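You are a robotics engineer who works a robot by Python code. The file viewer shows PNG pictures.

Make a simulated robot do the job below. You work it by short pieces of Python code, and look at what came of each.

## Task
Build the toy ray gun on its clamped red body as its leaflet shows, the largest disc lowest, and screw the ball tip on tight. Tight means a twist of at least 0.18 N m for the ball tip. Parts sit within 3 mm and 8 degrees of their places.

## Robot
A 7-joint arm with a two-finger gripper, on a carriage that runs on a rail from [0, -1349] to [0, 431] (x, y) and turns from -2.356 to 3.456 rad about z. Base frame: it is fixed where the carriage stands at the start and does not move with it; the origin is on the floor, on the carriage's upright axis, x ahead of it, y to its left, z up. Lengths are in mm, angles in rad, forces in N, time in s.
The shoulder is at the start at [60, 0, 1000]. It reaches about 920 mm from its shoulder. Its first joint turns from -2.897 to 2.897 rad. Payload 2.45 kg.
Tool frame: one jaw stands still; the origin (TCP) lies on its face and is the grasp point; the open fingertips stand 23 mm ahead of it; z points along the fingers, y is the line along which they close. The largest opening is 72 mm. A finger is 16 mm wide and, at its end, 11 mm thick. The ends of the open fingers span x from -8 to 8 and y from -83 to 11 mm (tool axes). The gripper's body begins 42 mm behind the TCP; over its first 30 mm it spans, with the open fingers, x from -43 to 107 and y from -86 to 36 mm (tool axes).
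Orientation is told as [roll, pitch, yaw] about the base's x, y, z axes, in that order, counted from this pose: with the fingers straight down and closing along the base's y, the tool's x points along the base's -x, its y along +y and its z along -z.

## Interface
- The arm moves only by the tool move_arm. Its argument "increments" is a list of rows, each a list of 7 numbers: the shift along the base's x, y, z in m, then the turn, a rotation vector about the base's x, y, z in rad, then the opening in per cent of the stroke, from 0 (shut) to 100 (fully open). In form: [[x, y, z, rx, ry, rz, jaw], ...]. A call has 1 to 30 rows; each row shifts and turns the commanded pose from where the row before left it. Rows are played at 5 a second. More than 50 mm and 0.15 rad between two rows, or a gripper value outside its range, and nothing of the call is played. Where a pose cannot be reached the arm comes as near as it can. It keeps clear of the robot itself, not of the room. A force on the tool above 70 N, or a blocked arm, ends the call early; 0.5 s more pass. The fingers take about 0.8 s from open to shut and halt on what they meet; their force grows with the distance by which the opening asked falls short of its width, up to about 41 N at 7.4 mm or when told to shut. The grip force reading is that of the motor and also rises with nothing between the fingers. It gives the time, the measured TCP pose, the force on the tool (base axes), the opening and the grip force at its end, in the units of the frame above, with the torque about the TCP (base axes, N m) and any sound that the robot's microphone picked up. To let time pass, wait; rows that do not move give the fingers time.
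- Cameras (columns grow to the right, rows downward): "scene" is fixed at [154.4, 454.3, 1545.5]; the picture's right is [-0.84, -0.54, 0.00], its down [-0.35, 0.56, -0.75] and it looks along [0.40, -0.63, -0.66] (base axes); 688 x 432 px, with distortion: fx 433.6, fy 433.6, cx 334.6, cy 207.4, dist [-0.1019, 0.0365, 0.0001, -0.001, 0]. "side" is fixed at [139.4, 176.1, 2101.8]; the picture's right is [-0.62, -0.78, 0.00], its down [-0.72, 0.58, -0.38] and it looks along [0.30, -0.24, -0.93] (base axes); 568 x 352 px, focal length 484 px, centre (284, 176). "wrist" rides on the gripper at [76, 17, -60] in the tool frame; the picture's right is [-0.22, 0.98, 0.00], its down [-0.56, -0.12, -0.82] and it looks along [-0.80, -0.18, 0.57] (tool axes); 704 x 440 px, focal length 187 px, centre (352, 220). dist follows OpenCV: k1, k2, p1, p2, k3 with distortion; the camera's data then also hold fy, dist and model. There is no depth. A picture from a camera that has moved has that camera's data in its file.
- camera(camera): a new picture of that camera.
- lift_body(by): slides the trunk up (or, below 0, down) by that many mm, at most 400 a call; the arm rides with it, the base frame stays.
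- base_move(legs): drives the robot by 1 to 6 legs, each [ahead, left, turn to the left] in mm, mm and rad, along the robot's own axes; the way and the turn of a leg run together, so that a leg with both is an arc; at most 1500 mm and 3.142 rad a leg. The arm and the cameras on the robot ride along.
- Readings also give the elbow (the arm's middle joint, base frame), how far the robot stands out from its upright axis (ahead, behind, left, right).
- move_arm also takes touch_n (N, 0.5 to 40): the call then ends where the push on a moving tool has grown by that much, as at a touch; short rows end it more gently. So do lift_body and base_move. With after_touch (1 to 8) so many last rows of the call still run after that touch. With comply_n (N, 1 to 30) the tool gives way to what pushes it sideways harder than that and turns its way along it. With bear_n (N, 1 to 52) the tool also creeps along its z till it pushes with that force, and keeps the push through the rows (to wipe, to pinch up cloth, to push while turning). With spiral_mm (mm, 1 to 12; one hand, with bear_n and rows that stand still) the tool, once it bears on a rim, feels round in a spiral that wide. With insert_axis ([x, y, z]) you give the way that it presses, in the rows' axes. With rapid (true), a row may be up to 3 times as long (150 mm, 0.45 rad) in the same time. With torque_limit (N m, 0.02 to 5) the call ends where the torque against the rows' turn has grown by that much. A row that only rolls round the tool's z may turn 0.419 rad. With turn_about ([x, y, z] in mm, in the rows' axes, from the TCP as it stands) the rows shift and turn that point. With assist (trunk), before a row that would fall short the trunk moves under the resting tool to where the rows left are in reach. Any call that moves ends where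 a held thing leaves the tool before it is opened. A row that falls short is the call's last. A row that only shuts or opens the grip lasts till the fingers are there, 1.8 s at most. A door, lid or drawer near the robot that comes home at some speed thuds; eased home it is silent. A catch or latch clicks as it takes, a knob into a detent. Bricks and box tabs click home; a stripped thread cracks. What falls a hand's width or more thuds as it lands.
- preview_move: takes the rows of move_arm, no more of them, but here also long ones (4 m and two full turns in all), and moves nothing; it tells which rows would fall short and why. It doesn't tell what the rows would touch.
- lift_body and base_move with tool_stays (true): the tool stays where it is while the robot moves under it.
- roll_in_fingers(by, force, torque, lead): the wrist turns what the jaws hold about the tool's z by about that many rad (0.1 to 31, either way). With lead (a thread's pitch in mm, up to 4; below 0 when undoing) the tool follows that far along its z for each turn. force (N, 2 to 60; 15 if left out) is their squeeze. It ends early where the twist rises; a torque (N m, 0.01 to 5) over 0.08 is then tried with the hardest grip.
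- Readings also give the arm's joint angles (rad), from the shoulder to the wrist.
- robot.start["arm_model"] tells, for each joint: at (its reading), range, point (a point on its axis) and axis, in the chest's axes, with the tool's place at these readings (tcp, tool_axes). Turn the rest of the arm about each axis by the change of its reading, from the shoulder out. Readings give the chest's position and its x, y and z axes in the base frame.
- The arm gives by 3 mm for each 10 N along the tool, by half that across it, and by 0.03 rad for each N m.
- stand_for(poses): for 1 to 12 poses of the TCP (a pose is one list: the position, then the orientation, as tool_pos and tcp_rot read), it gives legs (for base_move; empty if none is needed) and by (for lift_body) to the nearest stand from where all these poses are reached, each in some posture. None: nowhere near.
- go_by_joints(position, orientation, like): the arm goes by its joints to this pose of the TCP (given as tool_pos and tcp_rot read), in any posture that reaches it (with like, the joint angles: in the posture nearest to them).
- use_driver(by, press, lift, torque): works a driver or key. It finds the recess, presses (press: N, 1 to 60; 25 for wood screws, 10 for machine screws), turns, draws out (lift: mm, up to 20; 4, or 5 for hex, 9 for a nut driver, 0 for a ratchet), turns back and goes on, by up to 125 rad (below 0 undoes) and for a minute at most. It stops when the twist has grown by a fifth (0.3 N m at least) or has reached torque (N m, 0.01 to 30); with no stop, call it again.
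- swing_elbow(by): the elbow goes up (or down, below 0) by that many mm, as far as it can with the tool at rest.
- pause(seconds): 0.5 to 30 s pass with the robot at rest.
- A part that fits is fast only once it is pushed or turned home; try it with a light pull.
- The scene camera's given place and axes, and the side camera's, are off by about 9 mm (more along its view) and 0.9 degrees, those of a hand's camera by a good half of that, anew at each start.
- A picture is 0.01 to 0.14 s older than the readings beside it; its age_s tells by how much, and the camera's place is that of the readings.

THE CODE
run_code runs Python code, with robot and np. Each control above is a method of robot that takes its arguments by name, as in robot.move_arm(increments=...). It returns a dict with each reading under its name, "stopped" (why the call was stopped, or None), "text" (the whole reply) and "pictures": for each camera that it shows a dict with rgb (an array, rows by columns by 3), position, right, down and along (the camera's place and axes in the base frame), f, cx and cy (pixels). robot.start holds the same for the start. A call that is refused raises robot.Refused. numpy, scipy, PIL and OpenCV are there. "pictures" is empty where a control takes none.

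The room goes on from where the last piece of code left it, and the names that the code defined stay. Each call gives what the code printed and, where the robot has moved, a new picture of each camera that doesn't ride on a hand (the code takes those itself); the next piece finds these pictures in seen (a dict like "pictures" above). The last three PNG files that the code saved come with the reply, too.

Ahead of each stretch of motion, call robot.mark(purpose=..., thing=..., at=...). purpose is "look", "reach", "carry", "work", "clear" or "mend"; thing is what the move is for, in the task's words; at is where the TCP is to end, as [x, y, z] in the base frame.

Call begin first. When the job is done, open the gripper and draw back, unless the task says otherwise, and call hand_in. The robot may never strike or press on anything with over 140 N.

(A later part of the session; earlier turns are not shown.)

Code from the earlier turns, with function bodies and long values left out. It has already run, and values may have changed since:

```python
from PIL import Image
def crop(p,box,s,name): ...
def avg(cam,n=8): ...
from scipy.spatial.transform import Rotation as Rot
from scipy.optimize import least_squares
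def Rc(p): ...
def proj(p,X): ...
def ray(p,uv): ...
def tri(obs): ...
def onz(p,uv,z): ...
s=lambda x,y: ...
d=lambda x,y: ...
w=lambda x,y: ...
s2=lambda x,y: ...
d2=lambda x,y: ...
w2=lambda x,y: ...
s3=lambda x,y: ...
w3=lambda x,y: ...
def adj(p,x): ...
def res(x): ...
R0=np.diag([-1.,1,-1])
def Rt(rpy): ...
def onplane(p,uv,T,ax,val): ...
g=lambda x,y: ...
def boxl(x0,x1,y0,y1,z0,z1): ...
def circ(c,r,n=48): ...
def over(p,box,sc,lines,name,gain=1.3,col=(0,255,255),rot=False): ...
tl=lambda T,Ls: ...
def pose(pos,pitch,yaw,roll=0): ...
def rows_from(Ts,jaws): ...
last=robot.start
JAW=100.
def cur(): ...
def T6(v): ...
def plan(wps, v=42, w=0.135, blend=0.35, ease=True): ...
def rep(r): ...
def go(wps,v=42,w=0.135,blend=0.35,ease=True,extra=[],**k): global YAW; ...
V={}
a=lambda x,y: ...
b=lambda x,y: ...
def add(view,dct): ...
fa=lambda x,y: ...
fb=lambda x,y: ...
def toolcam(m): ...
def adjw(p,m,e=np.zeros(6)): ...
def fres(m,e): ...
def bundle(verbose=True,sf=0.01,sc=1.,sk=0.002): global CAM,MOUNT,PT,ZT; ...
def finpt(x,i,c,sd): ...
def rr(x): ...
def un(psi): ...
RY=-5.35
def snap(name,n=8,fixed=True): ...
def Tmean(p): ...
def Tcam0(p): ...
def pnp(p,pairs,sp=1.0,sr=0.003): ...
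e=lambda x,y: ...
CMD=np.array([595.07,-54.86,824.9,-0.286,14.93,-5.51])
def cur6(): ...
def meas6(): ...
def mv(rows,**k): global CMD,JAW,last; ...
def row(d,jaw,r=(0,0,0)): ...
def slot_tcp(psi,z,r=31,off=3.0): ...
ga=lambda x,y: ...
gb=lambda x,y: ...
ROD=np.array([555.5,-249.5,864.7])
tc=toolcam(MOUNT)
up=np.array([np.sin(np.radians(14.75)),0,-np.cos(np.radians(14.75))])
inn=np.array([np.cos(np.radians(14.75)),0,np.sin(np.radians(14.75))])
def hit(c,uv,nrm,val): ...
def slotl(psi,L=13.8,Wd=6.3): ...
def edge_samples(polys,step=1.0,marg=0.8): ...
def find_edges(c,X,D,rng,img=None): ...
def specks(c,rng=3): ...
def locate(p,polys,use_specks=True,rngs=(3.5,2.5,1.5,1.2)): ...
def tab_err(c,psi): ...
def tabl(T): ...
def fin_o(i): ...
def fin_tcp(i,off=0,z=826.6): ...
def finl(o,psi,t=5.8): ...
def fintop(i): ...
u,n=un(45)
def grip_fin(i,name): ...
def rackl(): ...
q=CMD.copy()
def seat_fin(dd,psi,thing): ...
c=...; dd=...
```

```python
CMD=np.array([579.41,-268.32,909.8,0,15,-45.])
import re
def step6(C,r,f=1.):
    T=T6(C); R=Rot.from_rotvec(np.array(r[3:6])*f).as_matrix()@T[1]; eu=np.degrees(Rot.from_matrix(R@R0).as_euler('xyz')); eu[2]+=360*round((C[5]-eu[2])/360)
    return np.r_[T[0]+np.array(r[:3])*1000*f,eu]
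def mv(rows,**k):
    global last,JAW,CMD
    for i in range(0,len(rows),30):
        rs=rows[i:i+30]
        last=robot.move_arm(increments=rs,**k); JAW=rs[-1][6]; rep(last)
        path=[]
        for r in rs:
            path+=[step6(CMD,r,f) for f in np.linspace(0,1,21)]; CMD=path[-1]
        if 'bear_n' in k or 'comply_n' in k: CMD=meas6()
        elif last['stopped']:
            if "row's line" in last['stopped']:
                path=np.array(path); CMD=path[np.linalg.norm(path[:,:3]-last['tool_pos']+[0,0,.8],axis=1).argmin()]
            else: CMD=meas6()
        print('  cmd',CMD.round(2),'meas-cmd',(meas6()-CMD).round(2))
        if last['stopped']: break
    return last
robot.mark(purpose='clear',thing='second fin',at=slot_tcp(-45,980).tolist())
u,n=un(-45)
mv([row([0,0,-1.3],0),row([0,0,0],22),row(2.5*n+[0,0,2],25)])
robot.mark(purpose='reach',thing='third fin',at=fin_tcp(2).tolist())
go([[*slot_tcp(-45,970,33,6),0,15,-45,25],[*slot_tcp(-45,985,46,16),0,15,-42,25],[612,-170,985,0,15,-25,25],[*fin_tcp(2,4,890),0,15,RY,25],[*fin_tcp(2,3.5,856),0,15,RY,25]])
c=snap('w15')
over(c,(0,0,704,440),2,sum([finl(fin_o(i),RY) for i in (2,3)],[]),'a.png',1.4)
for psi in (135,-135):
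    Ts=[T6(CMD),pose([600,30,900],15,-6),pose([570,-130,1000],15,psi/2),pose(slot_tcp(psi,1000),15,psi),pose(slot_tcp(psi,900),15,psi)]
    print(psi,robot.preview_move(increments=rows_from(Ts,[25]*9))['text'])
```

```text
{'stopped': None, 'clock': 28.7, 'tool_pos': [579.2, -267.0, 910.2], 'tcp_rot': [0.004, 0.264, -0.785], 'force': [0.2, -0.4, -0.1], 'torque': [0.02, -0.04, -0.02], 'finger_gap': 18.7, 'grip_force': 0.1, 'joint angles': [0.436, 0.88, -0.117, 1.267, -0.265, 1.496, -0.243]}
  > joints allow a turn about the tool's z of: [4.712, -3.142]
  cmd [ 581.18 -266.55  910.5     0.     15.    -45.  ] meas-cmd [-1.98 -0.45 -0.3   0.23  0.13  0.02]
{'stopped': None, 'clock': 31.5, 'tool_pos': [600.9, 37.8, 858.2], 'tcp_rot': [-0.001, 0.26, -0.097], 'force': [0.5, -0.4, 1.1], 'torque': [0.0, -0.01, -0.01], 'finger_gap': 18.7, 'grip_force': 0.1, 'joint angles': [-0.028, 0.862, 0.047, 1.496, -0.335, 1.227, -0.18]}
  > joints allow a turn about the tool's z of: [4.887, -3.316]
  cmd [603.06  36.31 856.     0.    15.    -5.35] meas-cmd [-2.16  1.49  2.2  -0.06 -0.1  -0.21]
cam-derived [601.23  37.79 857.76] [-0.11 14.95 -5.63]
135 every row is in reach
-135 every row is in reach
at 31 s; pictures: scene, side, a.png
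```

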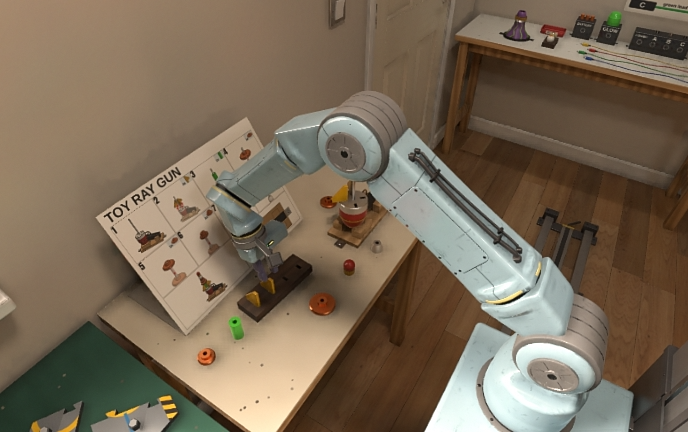

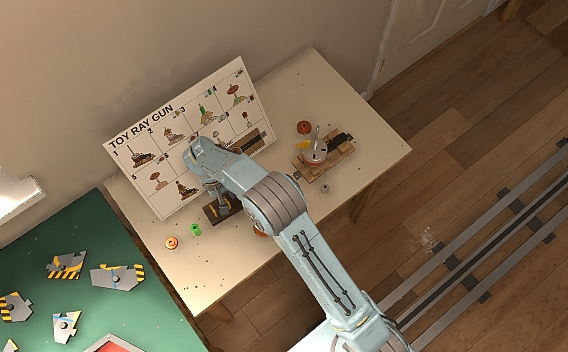

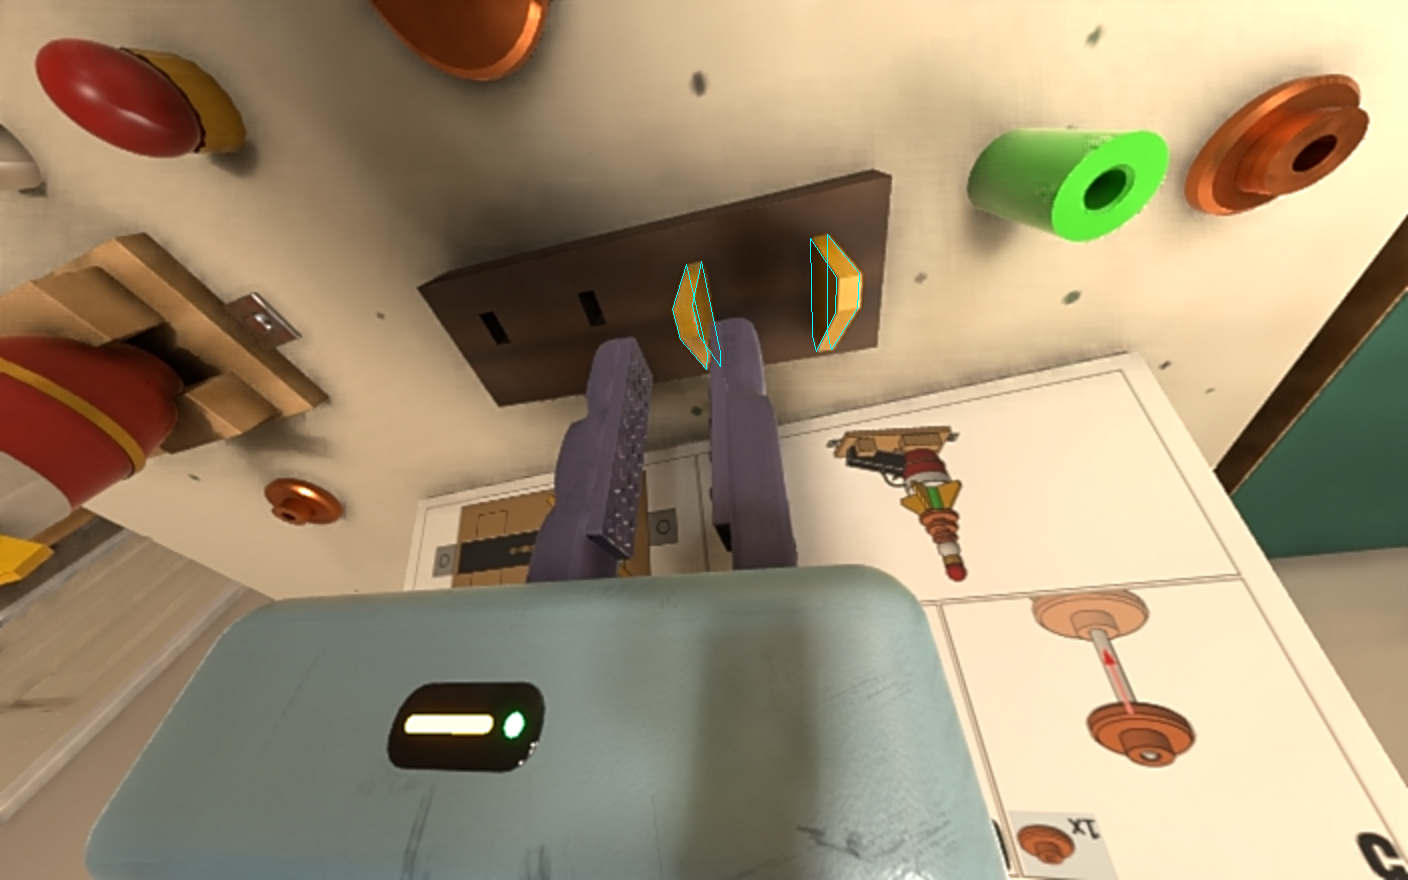

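```python
cg=grip_fin(2,'w16')
robot.mark(purpose='carry',thing='third fin',at=slot_tcp(-135,910).tolist())
q=CMD.copy()
go([[q[0],q[1],880,0,15,RY,0],[505,-180,995,0,15,-95,0],[*slot_tcp(-135,998,45,-14),0,15,-130,0],[*slot_tcp(-135,975,30.6),0,15,-135,0],[*slot_tcp(-135,934,30.6),0,15,-135,0]],v=36,w=0.142,extra=[row([0,0,-3],0),row([0,0,-1],0)])
snap('w17'); c=locate(V['w17'],[slotl(135)]); dd=tab_err(c,-135)
over(c,(260,0,450,200),6,[slotl(k) for k in(135,-135)]+tabl(c['Tt']),'a.png',1.3)
over(V['w17']['scene'],(305,120,415,235),9,[],'c.png',1.6)
```

```text
{'stopped': None, 'clock': 33.2, 'tool_pos': [602.2, 33.5, 828.3], 'tcp_rot': [-0.001, 0.26, -0.097], 'force': [0.0, -0.3, -0.1], 'torque': [0.05, 0.0, 0.0], 'finger_gap': 5.9, 'grip_force': 40.4, 'joint angles': [-0.021, 0.911, 0.045, 1.499, -0.318, 1.162, -0.168]}
  > joints allow a turn about the tool's z of: [4.887, -3.316]
  cmd [602.75  33.03 826.6    0.    15.    -5.35] meas-cmd [-0.55  0.47  1.7  -0.06 -0.1  -0.21]
cam-derived [602.44  32.74 827.3 ] [-0.14 14.97 -5.64]
locate [-1.0543  0.2948 -0.7796  0.0025 -0.0005  0.0018] n (np.int64(58), 62) ['k2', 'k11'] rms 0.48 tool [601.39  33.03 826.52] [ 0.01 14.96 -5.5 ] tool-cmd [-1.36  0.   -0.08]
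{'stopped': None, 'clock': 37.9, 'tool_pos': [535.8, -272.9, 931.4], 'tcp_rot': [0.001, 0.261, -2.357], 'force': [0.0, 0.6, -0.1], 'torque': [-0.04, -0.01, 0.04], 'finger_gap': 5.9, 'grip_force': 40.4, 'joint angles': [0.3, 0.691, -0.457, 1.676, 0.415, 1.08, 0.941]}
  > joints allow a turn about the tool's z of: [3.316, -5.061]
  cmd [ 535.98 -273.26  930.     -0.     15.   -135.  ] meas-cmd [-0.18  0.36  1.4   0.06 -0.05 -0.05]
cam-derived [ 536.06 -272.13  931.08] [   0.05   14.93 -135.02]
locate [ 0.9224 -1.1249  0.381  -0.0001 -0.0001 -0.0001] n (np.int64(36), 36) [] rms 0.26 tool [ 536.98 -273.25  931.46] [   0.06   14.93 -135.02] tool-cmd [1.   0.01 1.46]
to slot: radial 0.81 side -0.87 down 3.98 fin up [-0.003  -0.0016  1.    ]
at 38 s; pictures: scene, side, a.png, c.png
```

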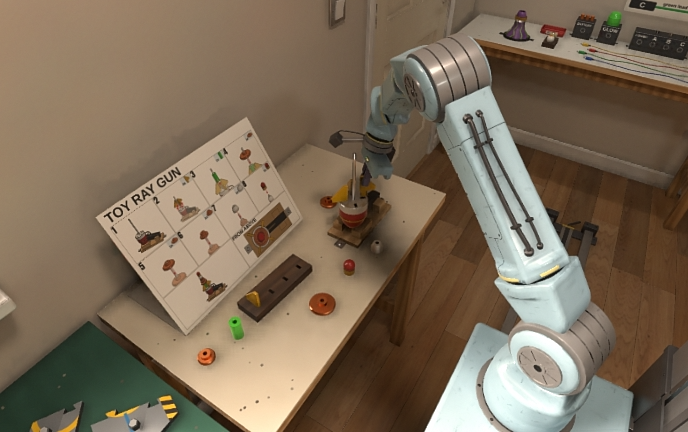

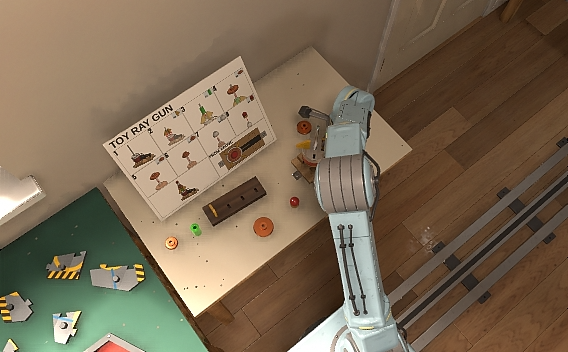

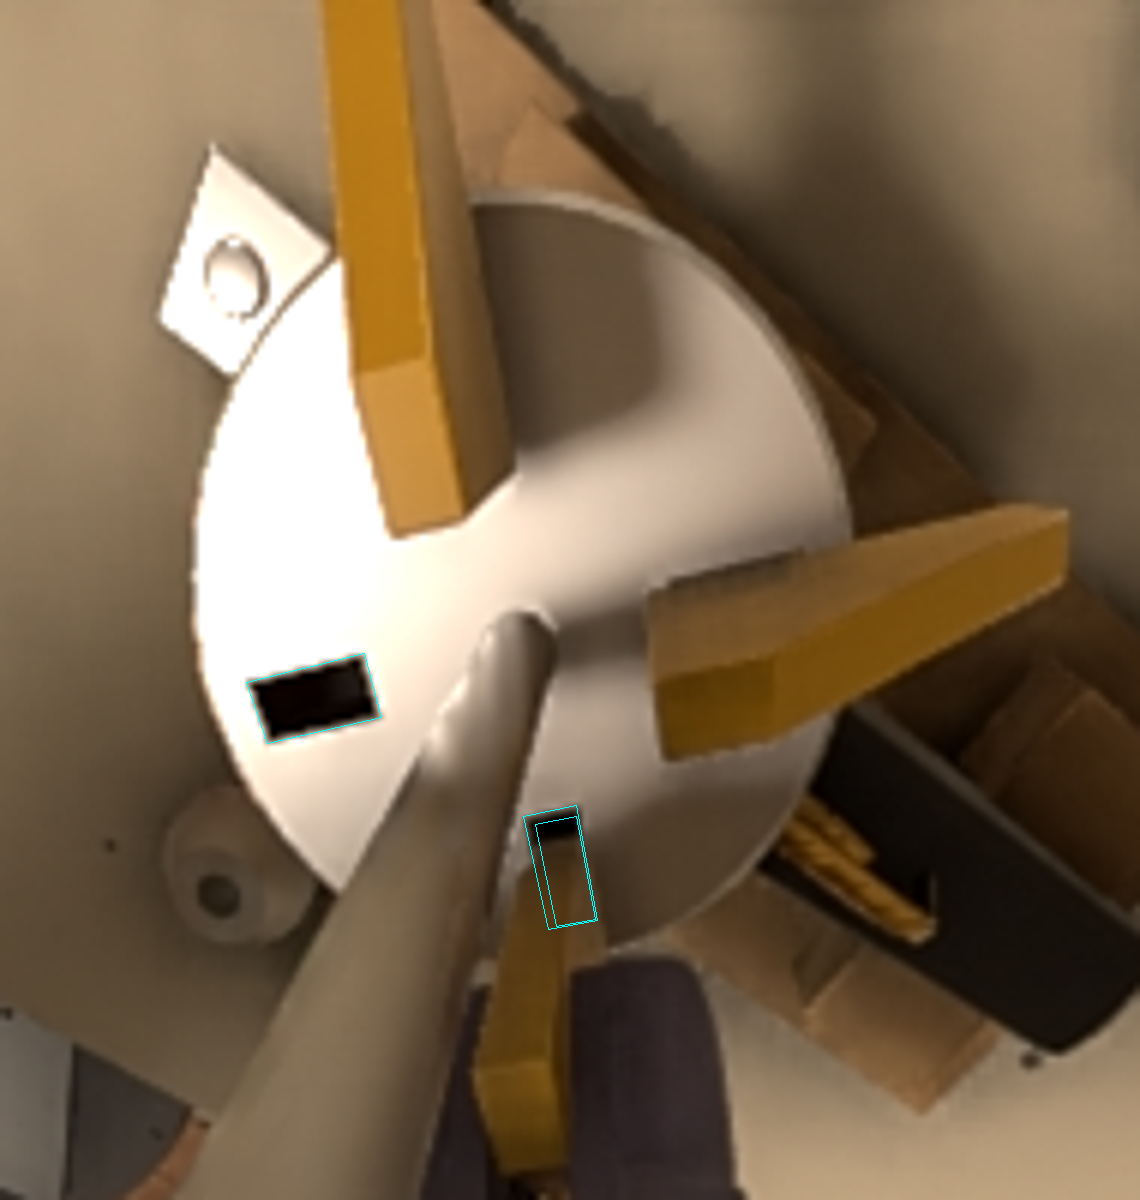

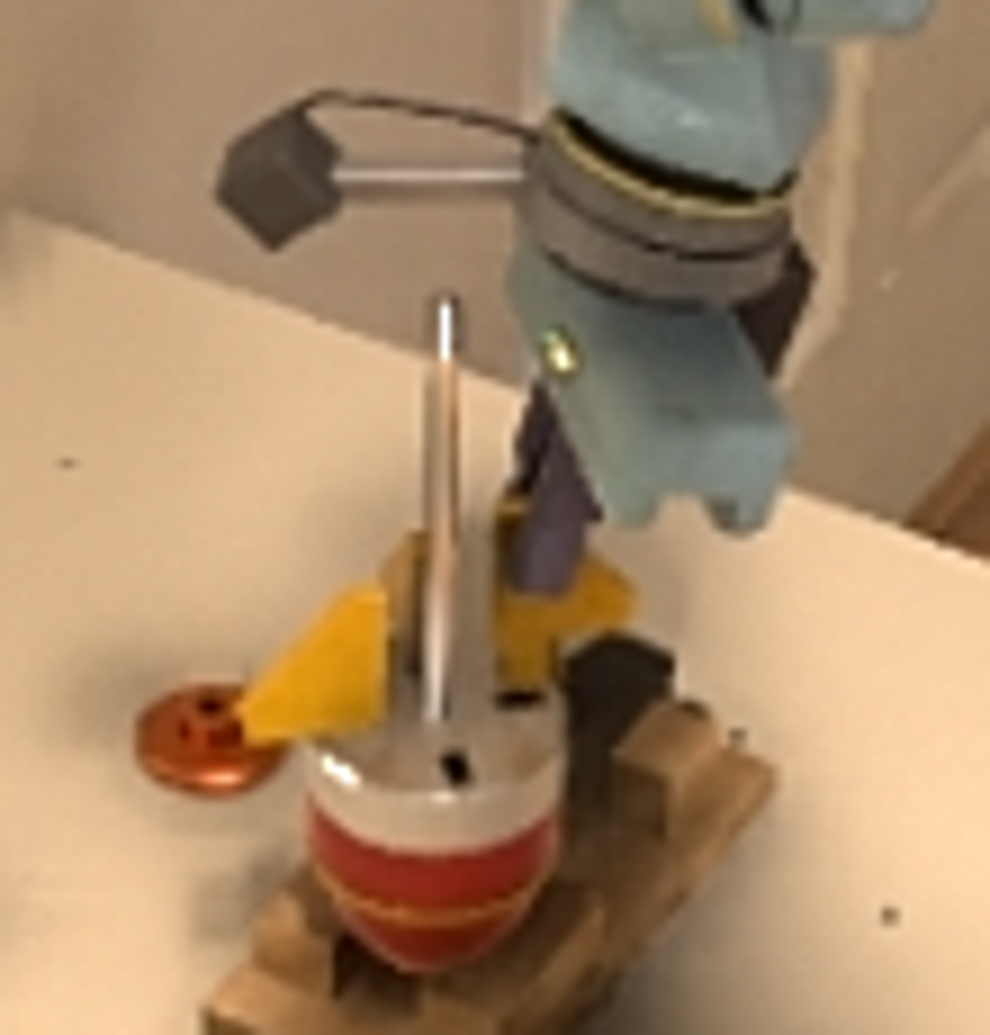

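```python
ims=[over(V[k],(330,125,375,205),12,[],None,2.2) for k in('w5','w13','w17')]
im=Image.new('RGB',(540*3,960)); [im.paste(q,(540*i,0)) for i,q in enumerate(ims)]; im.save('a.png')
h6=lambda x,y:(260+x/6,y/6)
for uv,h in [((556,839),-62.5),((556,822),-63),((512,1063),-2.6),((510,1049),-3.1)]:
    X=hit(tc,h6(*uv),up,h); print(X.round(2),X@inn)
```

```text
[-5.08 -3.23 63.29] 11.198016852103402
[-3.58 -2.91 64.2 ] 12.88660743081231
[13.08 -2.65  6.13] 14.20547509032178
[13.79 -2.64  6.84] 15.074564695402382
at 38 s; pictures: a.png
```

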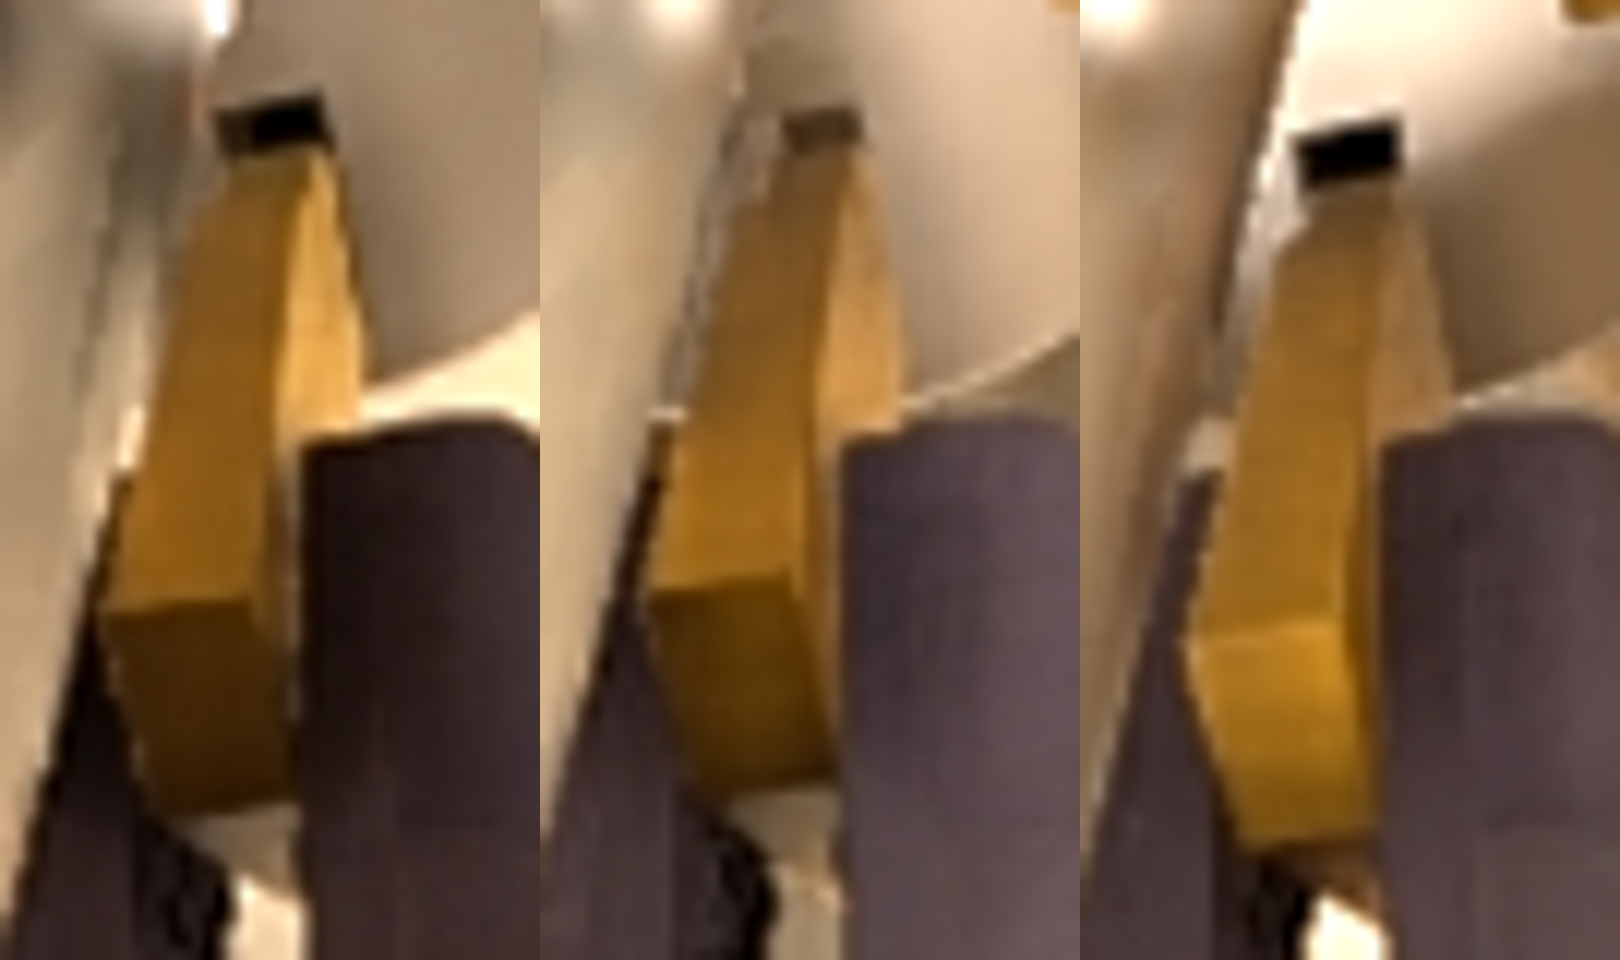

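```python
TAB=inn*5.2-up*62.5+[0,-3.1,0]
dd=tab_err(c,-135)
seat_fin(dd,-135,'third fin')
snap('w18'); c=locate(V['w18'],[slotl(135)]); dd=tab_err(c,-135)
over(c,(240,0,470,230),4,[slotl(k) for k in(135,-135)],'a.png',1.3)
```

```text
to slot: radial -1.09 side -0.67 down 4.27 fin up [-0.003  -0.0016  1.    ]
{'stopped': "stopped in row 8: the force on the tool changed by as much as was asked; the commanded pose now lies on the row's line, as far along as the tool got", 'clock': 40.3, 'tool_pos': [535.5, -272.0, 910.1], 'tcp_rot': [0.001, 0.265, -2.356], 'force': [-0.4, 1.3, 0.4], 'torque': [0.01, -0.04, 0.03], 'finger_gap': 5.9, 'grip_force': 39.7, 'joint angles': [0.312, 0.721, -0.44, 1.695, 0.463, 1.033, 0.922]}
  > joints allow a turn about the tool's z of: [3.316, -5.061]
  > stopped in row 8: the force on the tool changed by as much as was asked; the commanded pose now lies on the row's line, as far along as the tool got
  cmd [ 536.25 -272.14  909.33   -0.     15.   -135.  ] meas-cmd [-0.75  0.14  0.77  0.06  0.18  0.01]
cam-derived [ 535.98 -271.68  909.87] [   0.04   15.2  -135.03]
locate [ 0.8354 -1.0612  0.4809  0.     -0.     -0.    ] n (np.int64(36), 36) [] rms 0.18 tool [ 536.82 -272.74  910.35] [   0.04   15.21 -135.03] tool-cmd [ 0.57 -0.6   1.02]
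to slot: radial -0.54 side -0.17 down -16.81 fin up [-0.0061 -0.0052  1.    ]
at 40 s; pictures: scene, side, a.png
```

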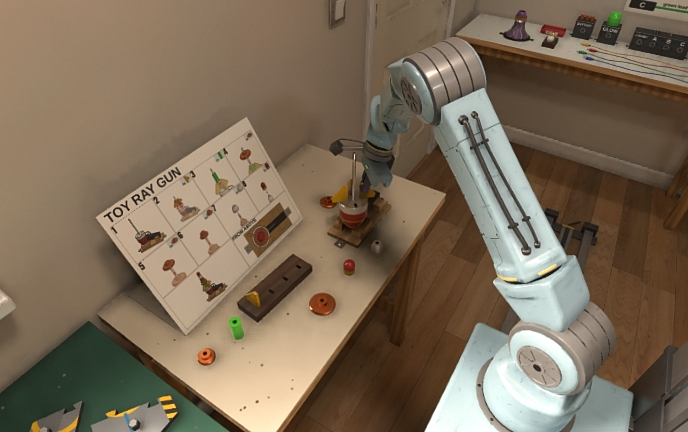

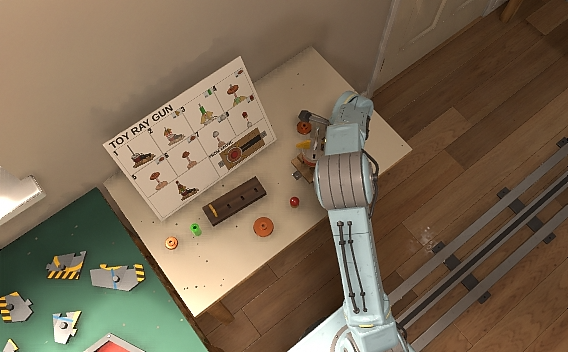

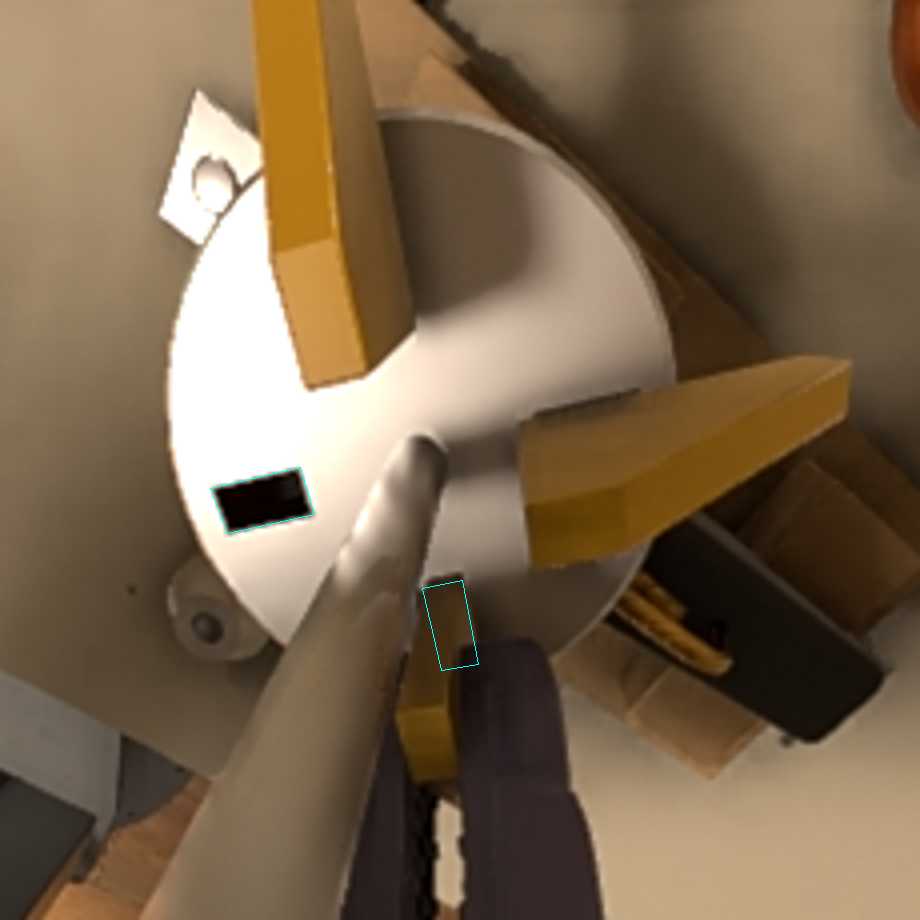

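```python
robot.mark(purpose='clear',thing='third fin',at=slot_tcp(-135,980).tolist())
u,n=un(-135)
mv([row([0,0,-1.0],0),row([0,0,0],22),row(2.5*n+[0,0,2],25)])
robot.mark(purpose='reach',thing='fourth fin',at=fin_tcp(3).tolist())
go([[*slot_tcp(-135,970,33,6),0,15,-135,25],[*slot_tcp(-135,985,46,-14),0,15,-130,25],[505,-180,985,0,15,-95,25],[*fin_tcp(3,4,890),0,15,RY,25],[*fin_tcp(3,3.5,856),0,15,RY,25]],w=0.142)
c=snap('w19')
over(c,(0,0,704,440),2,sum([finl(fin_o(i),RY) for i in (3,)],[]),'b.png',1.4)
```

```text
{'stopped': None, 'clock': 41.7, 'tool_pos': [536.7, -273.5, 909.8], 'tcp_rot': [0.001, 0.265, -2.356], 'force': [-0.1, -0.5, -0.3], 'torque': [-0.01, -0.01, 0.03], 'finger_gap': 19.0, 'grip_force': 0.0, 'joint angles': [0.316, 0.724, -0.44, 1.686, 0.459, 1.04, 0.922]}
  > joints allow a turn about the tool's z of: [3.316, -5.061]
  cmd [ 538.02 -273.91  910.33   -0.     15.   -135.  ] meas-cmd [-1.32  0.41 -0.53  0.06  0.18  0.01]
{'stopped': None, 'clock': 46.0, 'tool_pos': [606.6, 82.3, 857.9], 'tcp_rot': [0.004, 0.264, -0.094], 'force': [-0.7, -0.5, 0.0], 'torque': [0.0, -0.03, 0.0], 'finger_gap': 19.0, 'grip_force': 0.1, 'joint angles': [-0.094, 0.883, 0.059, 1.454, -0.323, 1.25, -0.127]}
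  > joints allow a turn about the tool's z of: [4.887, -3.316]
  cmd [607.26  81.22 856.    -0.    15.    -5.35] meas-cmd [-0.66  1.08  1.9   0.23  0.13 -0.04]
cam-derived [606.41  82.72 856.19] [ 0.21 15.08 -5.44]
at 46 s; pictures: scene, side, b.png
```

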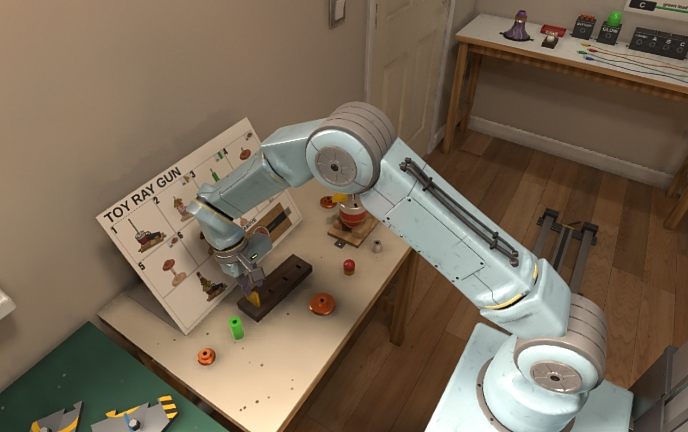

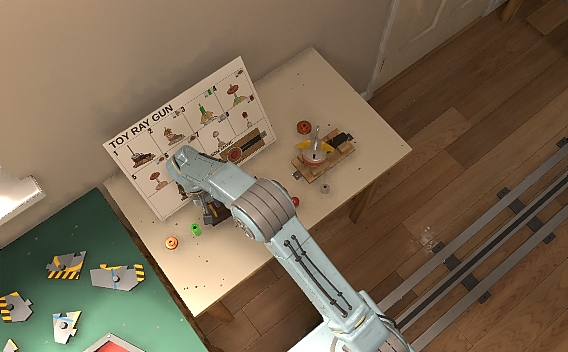

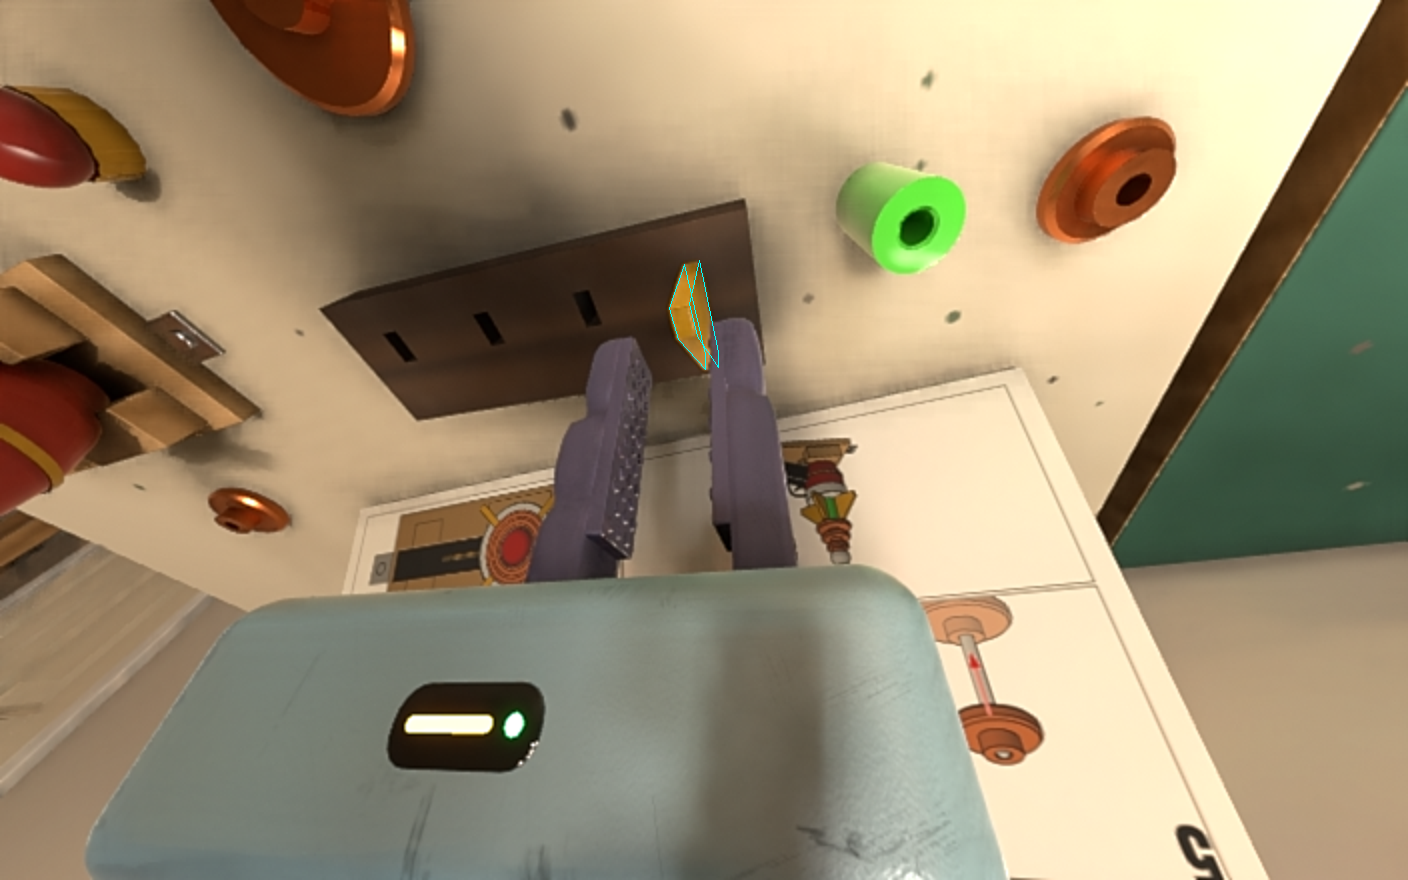

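```python
cg=grip_fin(3,'w20')
robot.mark(purpose='carry',thing='fourth fin',at=slot_tcp(135,910).tolist())
q=CMD.copy()
go([[q[0],q[1],880,0,15,RY,0],[*slot_tcp(135,1000,50,-12),0,15,128,0],[*slot_tcp(135,975,30.6),0,15,135,0],[*slot_tcp(135,934,30.2),0,15,135,0]],v=36,w=0.142,extra=[row([0,0,-3],0),row([0,0,-1],0)])
c=snap('w21')
over(c,(260,0,450,200),6,[slotl(k) for k in(135,)]+tabl(c['Tt']),'a.png',1.3)
over(c,(330,115,385,205),12,[],'b.png',2)
```

```text
{'stopped': None, 'clock': 47.5, 'tool_pos': [605.8, 77.8, 825.6], 'tcp_rot': [0.004, 0.264, -0.095], 'force': [0.1, -0.2, -0.7], 'torque': [0.01, 0.03, 0.04], 'finger_gap': 6.2, 'grip_force': 40.1, 'joint angles': [-0.087, 0.929, 0.058, 1.461, -0.305, 1.185, -0.113]}
  > joints allow a turn about the tool's z of: [4.887, -3.316]
  cmd [606.95  77.93 826.6    0.    15.    -5.35] meas-cmd [-1.15 -0.13 -1.    0.23  0.13 -0.09]
cam-derived [606.06  77.44 826.51] [ 0.21 15.06 -5.5 ]
locate [ 0.1455  1.3987 -0.1073  0.0001  0.0001 -0.0012] n (np.int64(36), 36) ['k2', 'k3', 'k6', 'k11'] rms 0.34 tool [606.21  78.84 826.4 ] [ 0.22 15.07 -5.57] tool-cmd [-0.75  0.91 -0.2 ]
{'stopped': None, 'clock': 52.5, 'tool_pos': [530.6, -230.5, 931.8], 'tcp_rot': [-0.001, 0.265, 2.352], 'force': [-0.4, 0.5, -0.1], 'torque': [0.02, 0.01, -0.01], 'finger_gap': 6.2, 'grip_force': 39.8, 'joint angles': [0.714, 0.569, 0.396, 1.901, -0.789, 0.63, -2.398]}
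  > joints allow a turn about the tool's z of: [6.283, -0.873]
  cmd [ 532.02 -230.27  930.      0.     15.    135.  ] meas-cmd [-1.42 -0.23  1.8  -0.06  0.18 -0.24]
cam-derived [ 531.51 -230.15  931.46] [ -0.05  15.17 134.8 ]
at 53 s; pictures: scene, side, a.png, b.png
```

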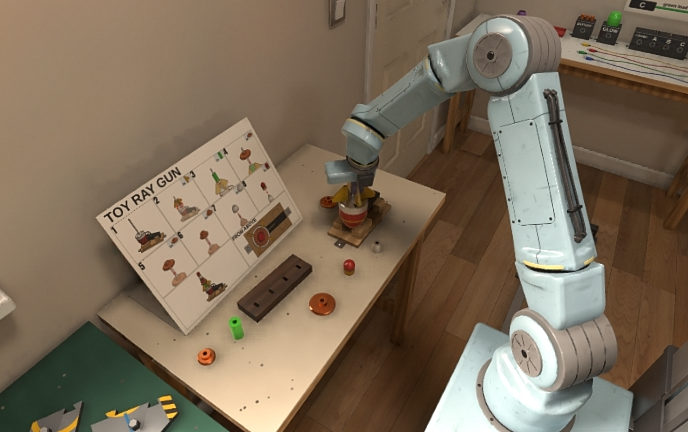

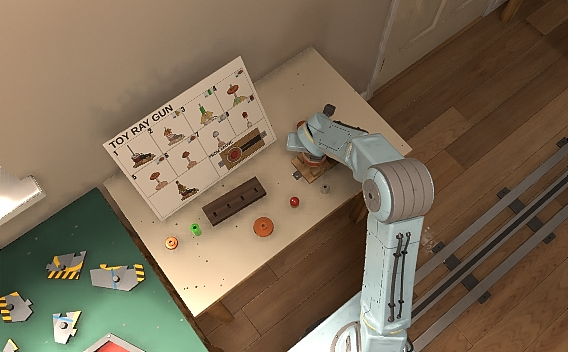

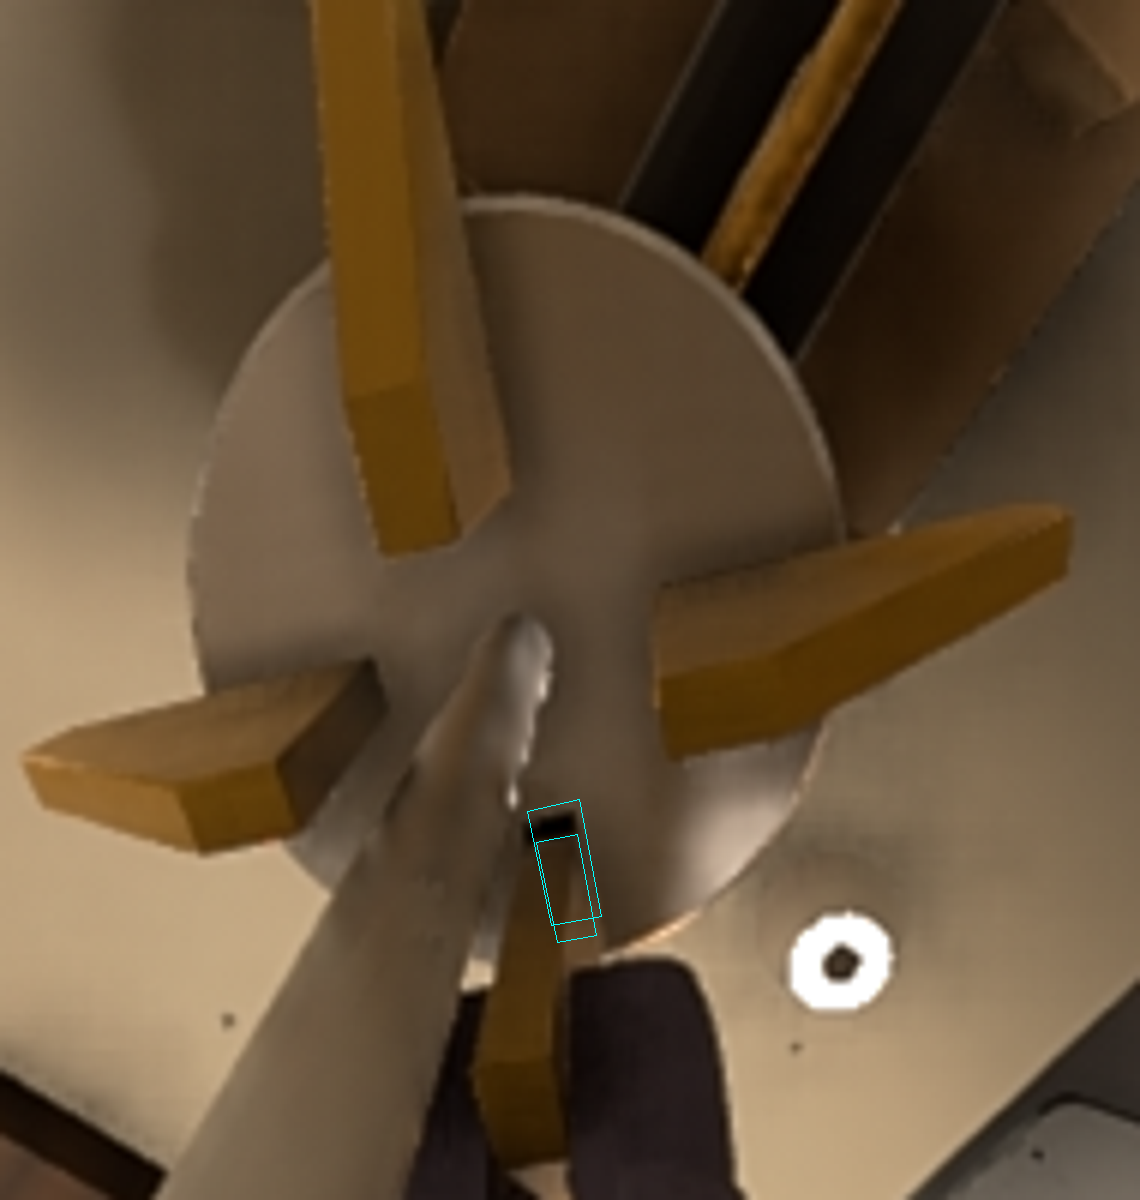

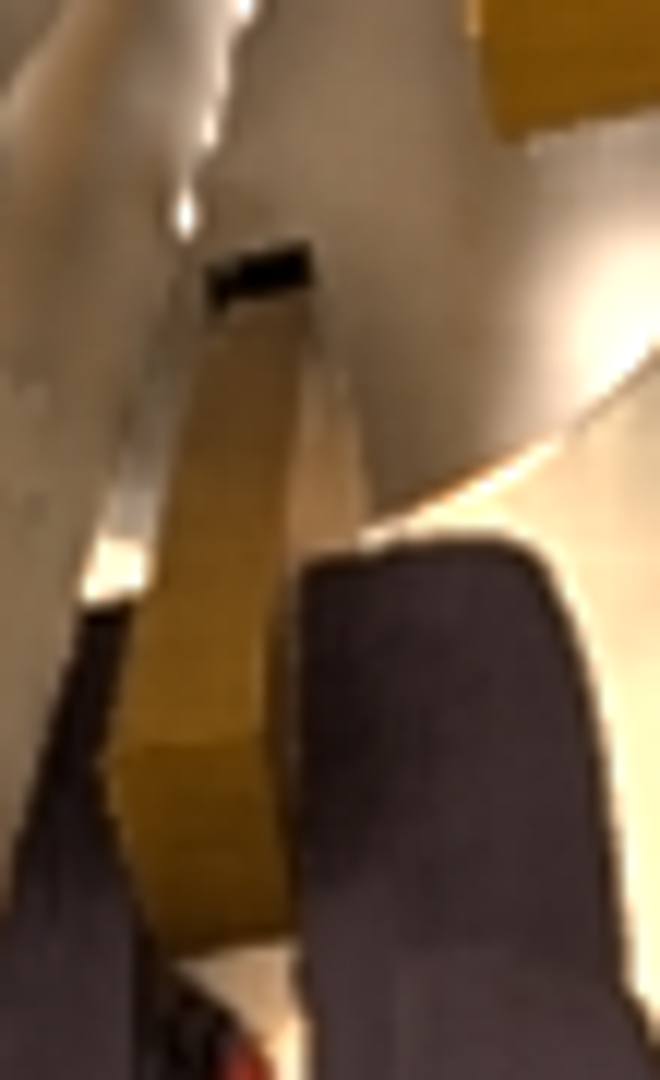

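```python
k12=lambda x,y:(330+x/12,115+y/12)
sl=slotl(135)
c=pnp(V['w21'],[(sl[0],k12(205,261)),(sl[3],k12(308,240)),(PT['k2'],h6(228,1020)),(PT['k9'],h6(796,1048)),(PT['cone'],h6(841,964))],1.0,0.001)
X=hit(tc,k12(268,296),up,-62.3); print(X,X@inn)
TAB=inn*(X@inn-6.05)-up*62.3+[0,X[1],0]
dd=tab_err(c,135)
assert np.linalg.norm(dd[:2])<2
seat_fin(dd,135,'fourth fin')
c=snap('w22')
over(c,(240,0,470,230),4,[slotl(135)],'a.png',1.5)
```

```text
pnp [-0.0284 -1.0021 -0.7996 -0.0002  0.0001  0.0001] res [0.1 0.1 0.3 0.3 0.3]
 tool [ 531.48 -231.15  930.66] [ -0.04  15.17 134.8 ]
[-4.82837236 -3.41344657 63.1517951 ] 11.40931218701746
to slot: radial -0.73 side -0.57 down 3.71 fin up [-0.0057  0.0048  1.    ]
{'stopped': "stopped in row 8: the force on the tool changed by as much as was asked; the commanded pose now lies on the row's line, as far along as the tool got", 'clock': 55.0, 'tool_pos': [532.3, -230.2, 909.8], 'tcp_rot': [-0.005, 0.269, 2.354], 'force': [0.9, 1.2, -0.1], 'torque': [0.0, 0.02, 0.0], 'finger_gap': 6.2, 'grip_force': 39.9, 'joint angles': [0.689, 0.602, 0.363, 1.916, -0.813, 0.565, -2.339]}
  > joints allow a turn about the tool's z of: [6.283, -0.873]
  > stopped in row 8: the force on the tool changed by as much as was asked; the commanded pose now lies on the row's line, as far along as the tool got
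  cmd [ 532.85 -230.37  908.96    0.     15.    135.  ] meas-cmd [-0.55  0.17  0.84 -0.29  0.41 -0.13]
cam-derived [ 532.72 -229.5   909.92] [ -0.32  15.37 134.83]
at 55 s; pictures: scene, side, a.png
```

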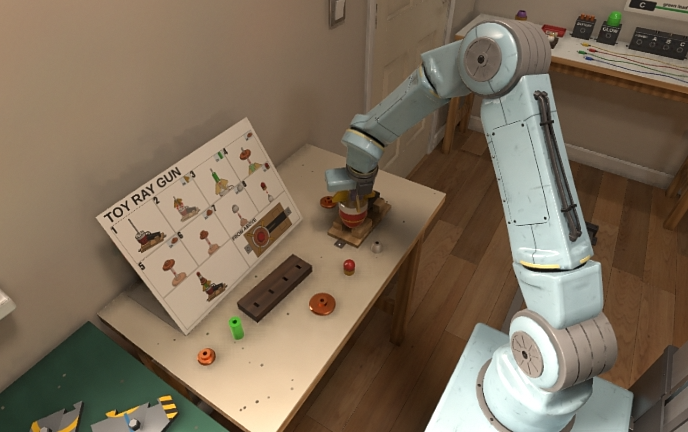

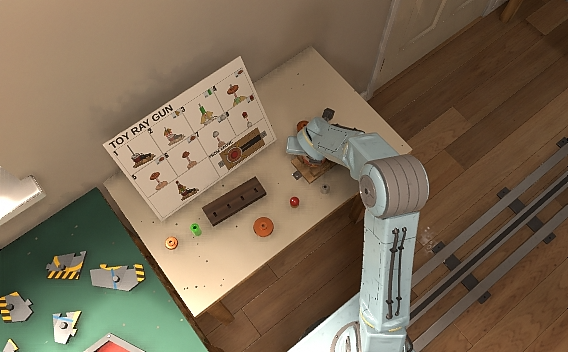

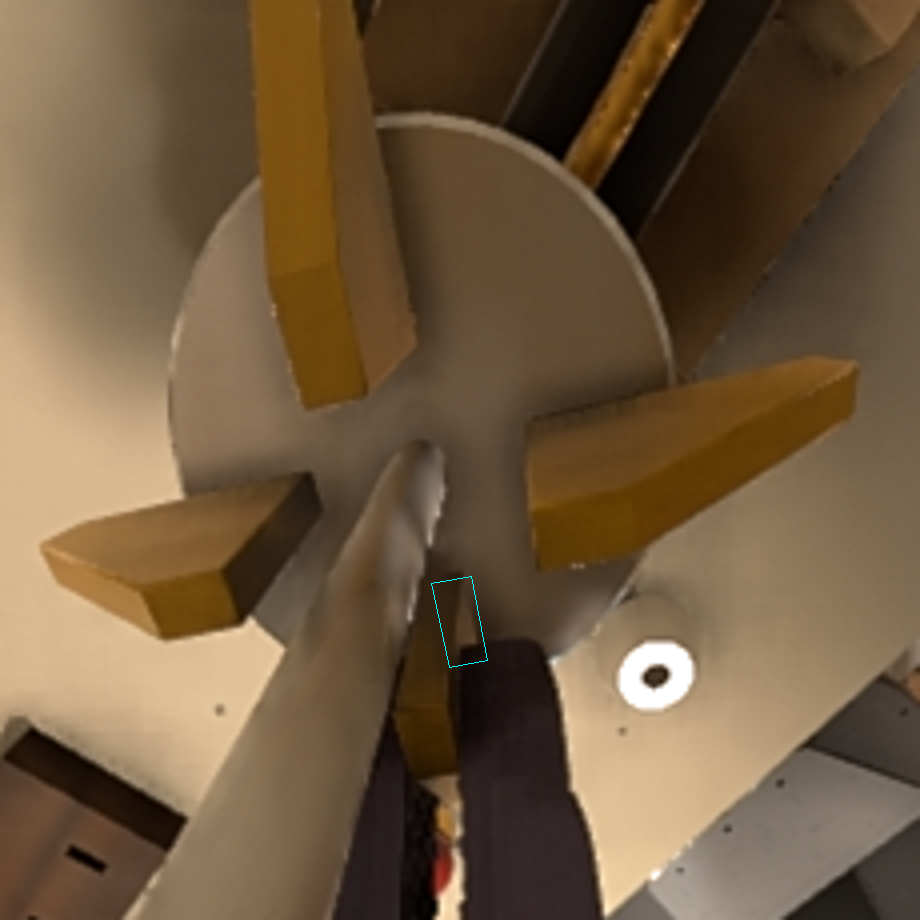

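```python
def racks(n): return [rackl()+un(RY)[1]*45.05*i for i in range(n)]
LC={'w10':locate(V['w10'],racks(1)),'w15':locate(V['w15'],racks(2)),'w19':locate(V['w19'],racks(3)),'w1':CAM['w1'],'w4':CAM['w4'],'w0':CAM['w0']}
for k in('w5','w6'): LC[k]=locate(V[k],[slotl(j) for j in(135,-135,-45)])
for k in('w12','w14'): LC[k]=locate(V[k],[slotl(j) for j in(135,-135)])
def fitcirc(cs,c0,r0,fixz=False,rngs=(3,2,1.2),arc=None):
    x=np.r_[c0,r0].astype(float); a_=np.linspace(0,2*np.pi,60,endpoint=False) if arc is None else np.radians(np.linspace(*arc,50)); E=np.c_[np.cos(a_),np.sin(a_),0*a_]; D=np.c_[-np.sin(a_),np.cos(a_),0*a_]
    for rng in rngs:
        ob=[find_edges(c,x[:3]+x[3]*E,D,rng) for c in cs]
        f=lambda x:np.concatenate([((proj(c,x[:3]+x[3]*E[ok])-U[ok])*N[ok]).sum(1) for c,(U,N,ok,st) in zip(cs,ob)]+[[(x[2]-c0[2])*(0.1)]])
        if fixz: so=least_squares(lambda y:f(np.r_[y[:2],c0[2],y[2]]),x[[0,1,3]],loss='cauchy',f_scale=0.4); x=np.r_[so.x[:2],c0[2],so.x[2]]
        else: so=least_squares(f,x,loss='cauchy',f_scale=0.4); x=so.x
    print('circle',x.round(2),'med',np.median(np.abs(so.fun)).round(2),len(so.fun)); return x
TU=fitcirc([LC[k] for k in('w1','w10','w15','w19','w4','w0')],[594.3,144.3,807],12.3)
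fitcirc([LC[k] for k in('w1','w10','w15','w19')],[594.3,144.3,806],4.5)
def rev(c,prof): return [circ((c[0],c[1],z),r) for r,z in prof]
ims=[over(LC['w19'],(410,50,600,150),7,rev(TU,[(TU[3],TU[2]),(TU[3],759.5)])+rev(PT['small'],[(10,777),(4.5,777),(10,766),(18,759.5)]),'a.png',1.1)]
over(LC['w6'],(235,120,300,185),14,rev(PT['mid'],[(10,777.5),(4.5,777.5),(10,766),(23,759.5)]),'b.png',1.4)
over(LC['w4'],(240,80,380,280),6,rev(ROD,[(4,864.7),(4,984),(4,996),(3,998.5)]),'c.png',1.6)
```

```text
locate [-0.1855  0.6222 -0.4588 -0.0001  0.0001  0.0001] n (np.int64(36), 36) ['k2'] rms 0.5 tool [597.68  -8.35 856.48] [-0.16 15.17 -5.53] tool-cmd [ 64.83 222.01 -52.49]
locate [ 0.0172  0.2281 -0.7018  0.0003  0.0007 -0.0005] n (np.int64(72), 72) ['k2', 'k5', 'k6', 'k11'] rms 0.49 tool [601.25  38.01 857.06] [-0.09 14.99 -5.65] tool-cmd [ 68.4  268.38 -51.91]
locate [-0.0315  0.5869 -0.499   0.0026  0.0003 -0.0004] n (np.int64(108), 108) ['k2', 'k5', 'k6', 'k11'] rms 0.33 tool [606.38  83.31 855.7 ] [ 0.36 15.11 -5.42] tool-cmd [ 73.52 313.68 -53.27]
locate [-0.0124 -1.2211  0.2796 -0.0001  0.0004  0.0004] n (np.int64(102), 108) ['k1', 'k2', 'k3', 'k4', 'k8'] rms 0.18 tool [ 575.33 -225.5   930.7 ] [ 0.11 14.78 45.25] tool-cmd [42.48  4.87 21.74]
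locate [-0.7716 -1.4118 -0.232  -0.0005  0.0007  0.0013] n (np.int64(105), 108) ['k1', 'k2', 'k4', 'k6', 'k8'] rms 0.33 tool [ 575.11 -226.19  909.85] [-0.02 14.63 45.22] tool-cmd [42.26  4.18  0.89]
locate [ 0.5235 -0.15    0.2281  0.0003 -0.0004  0.0003] n (np.int64(72), 72) ['k7'] rms 0.17 tool [ 578.41 -271.15  935.83] [  0.21  15.23 -44.98] tool-cmd [ 45.56 -40.79  26.86]
locate [ 0.8218 -0.4048  0.1908  0.0003 -0.0004  0.0003] n (np.int64(72), 72) ['k7'] rms 0.17 tool [ 579.31 -269.29  910.98] [  0.23  15.24 -44.98] tool-cmd [ 46.46 -38.92   2.01]
circle [594.57 144.32 807.03  11.97] med 0.18 281
circle [594.59 144.45 805.92   4.45] med 0.19 183
at 55 s; pictures: a.png, b.png, c.png
```

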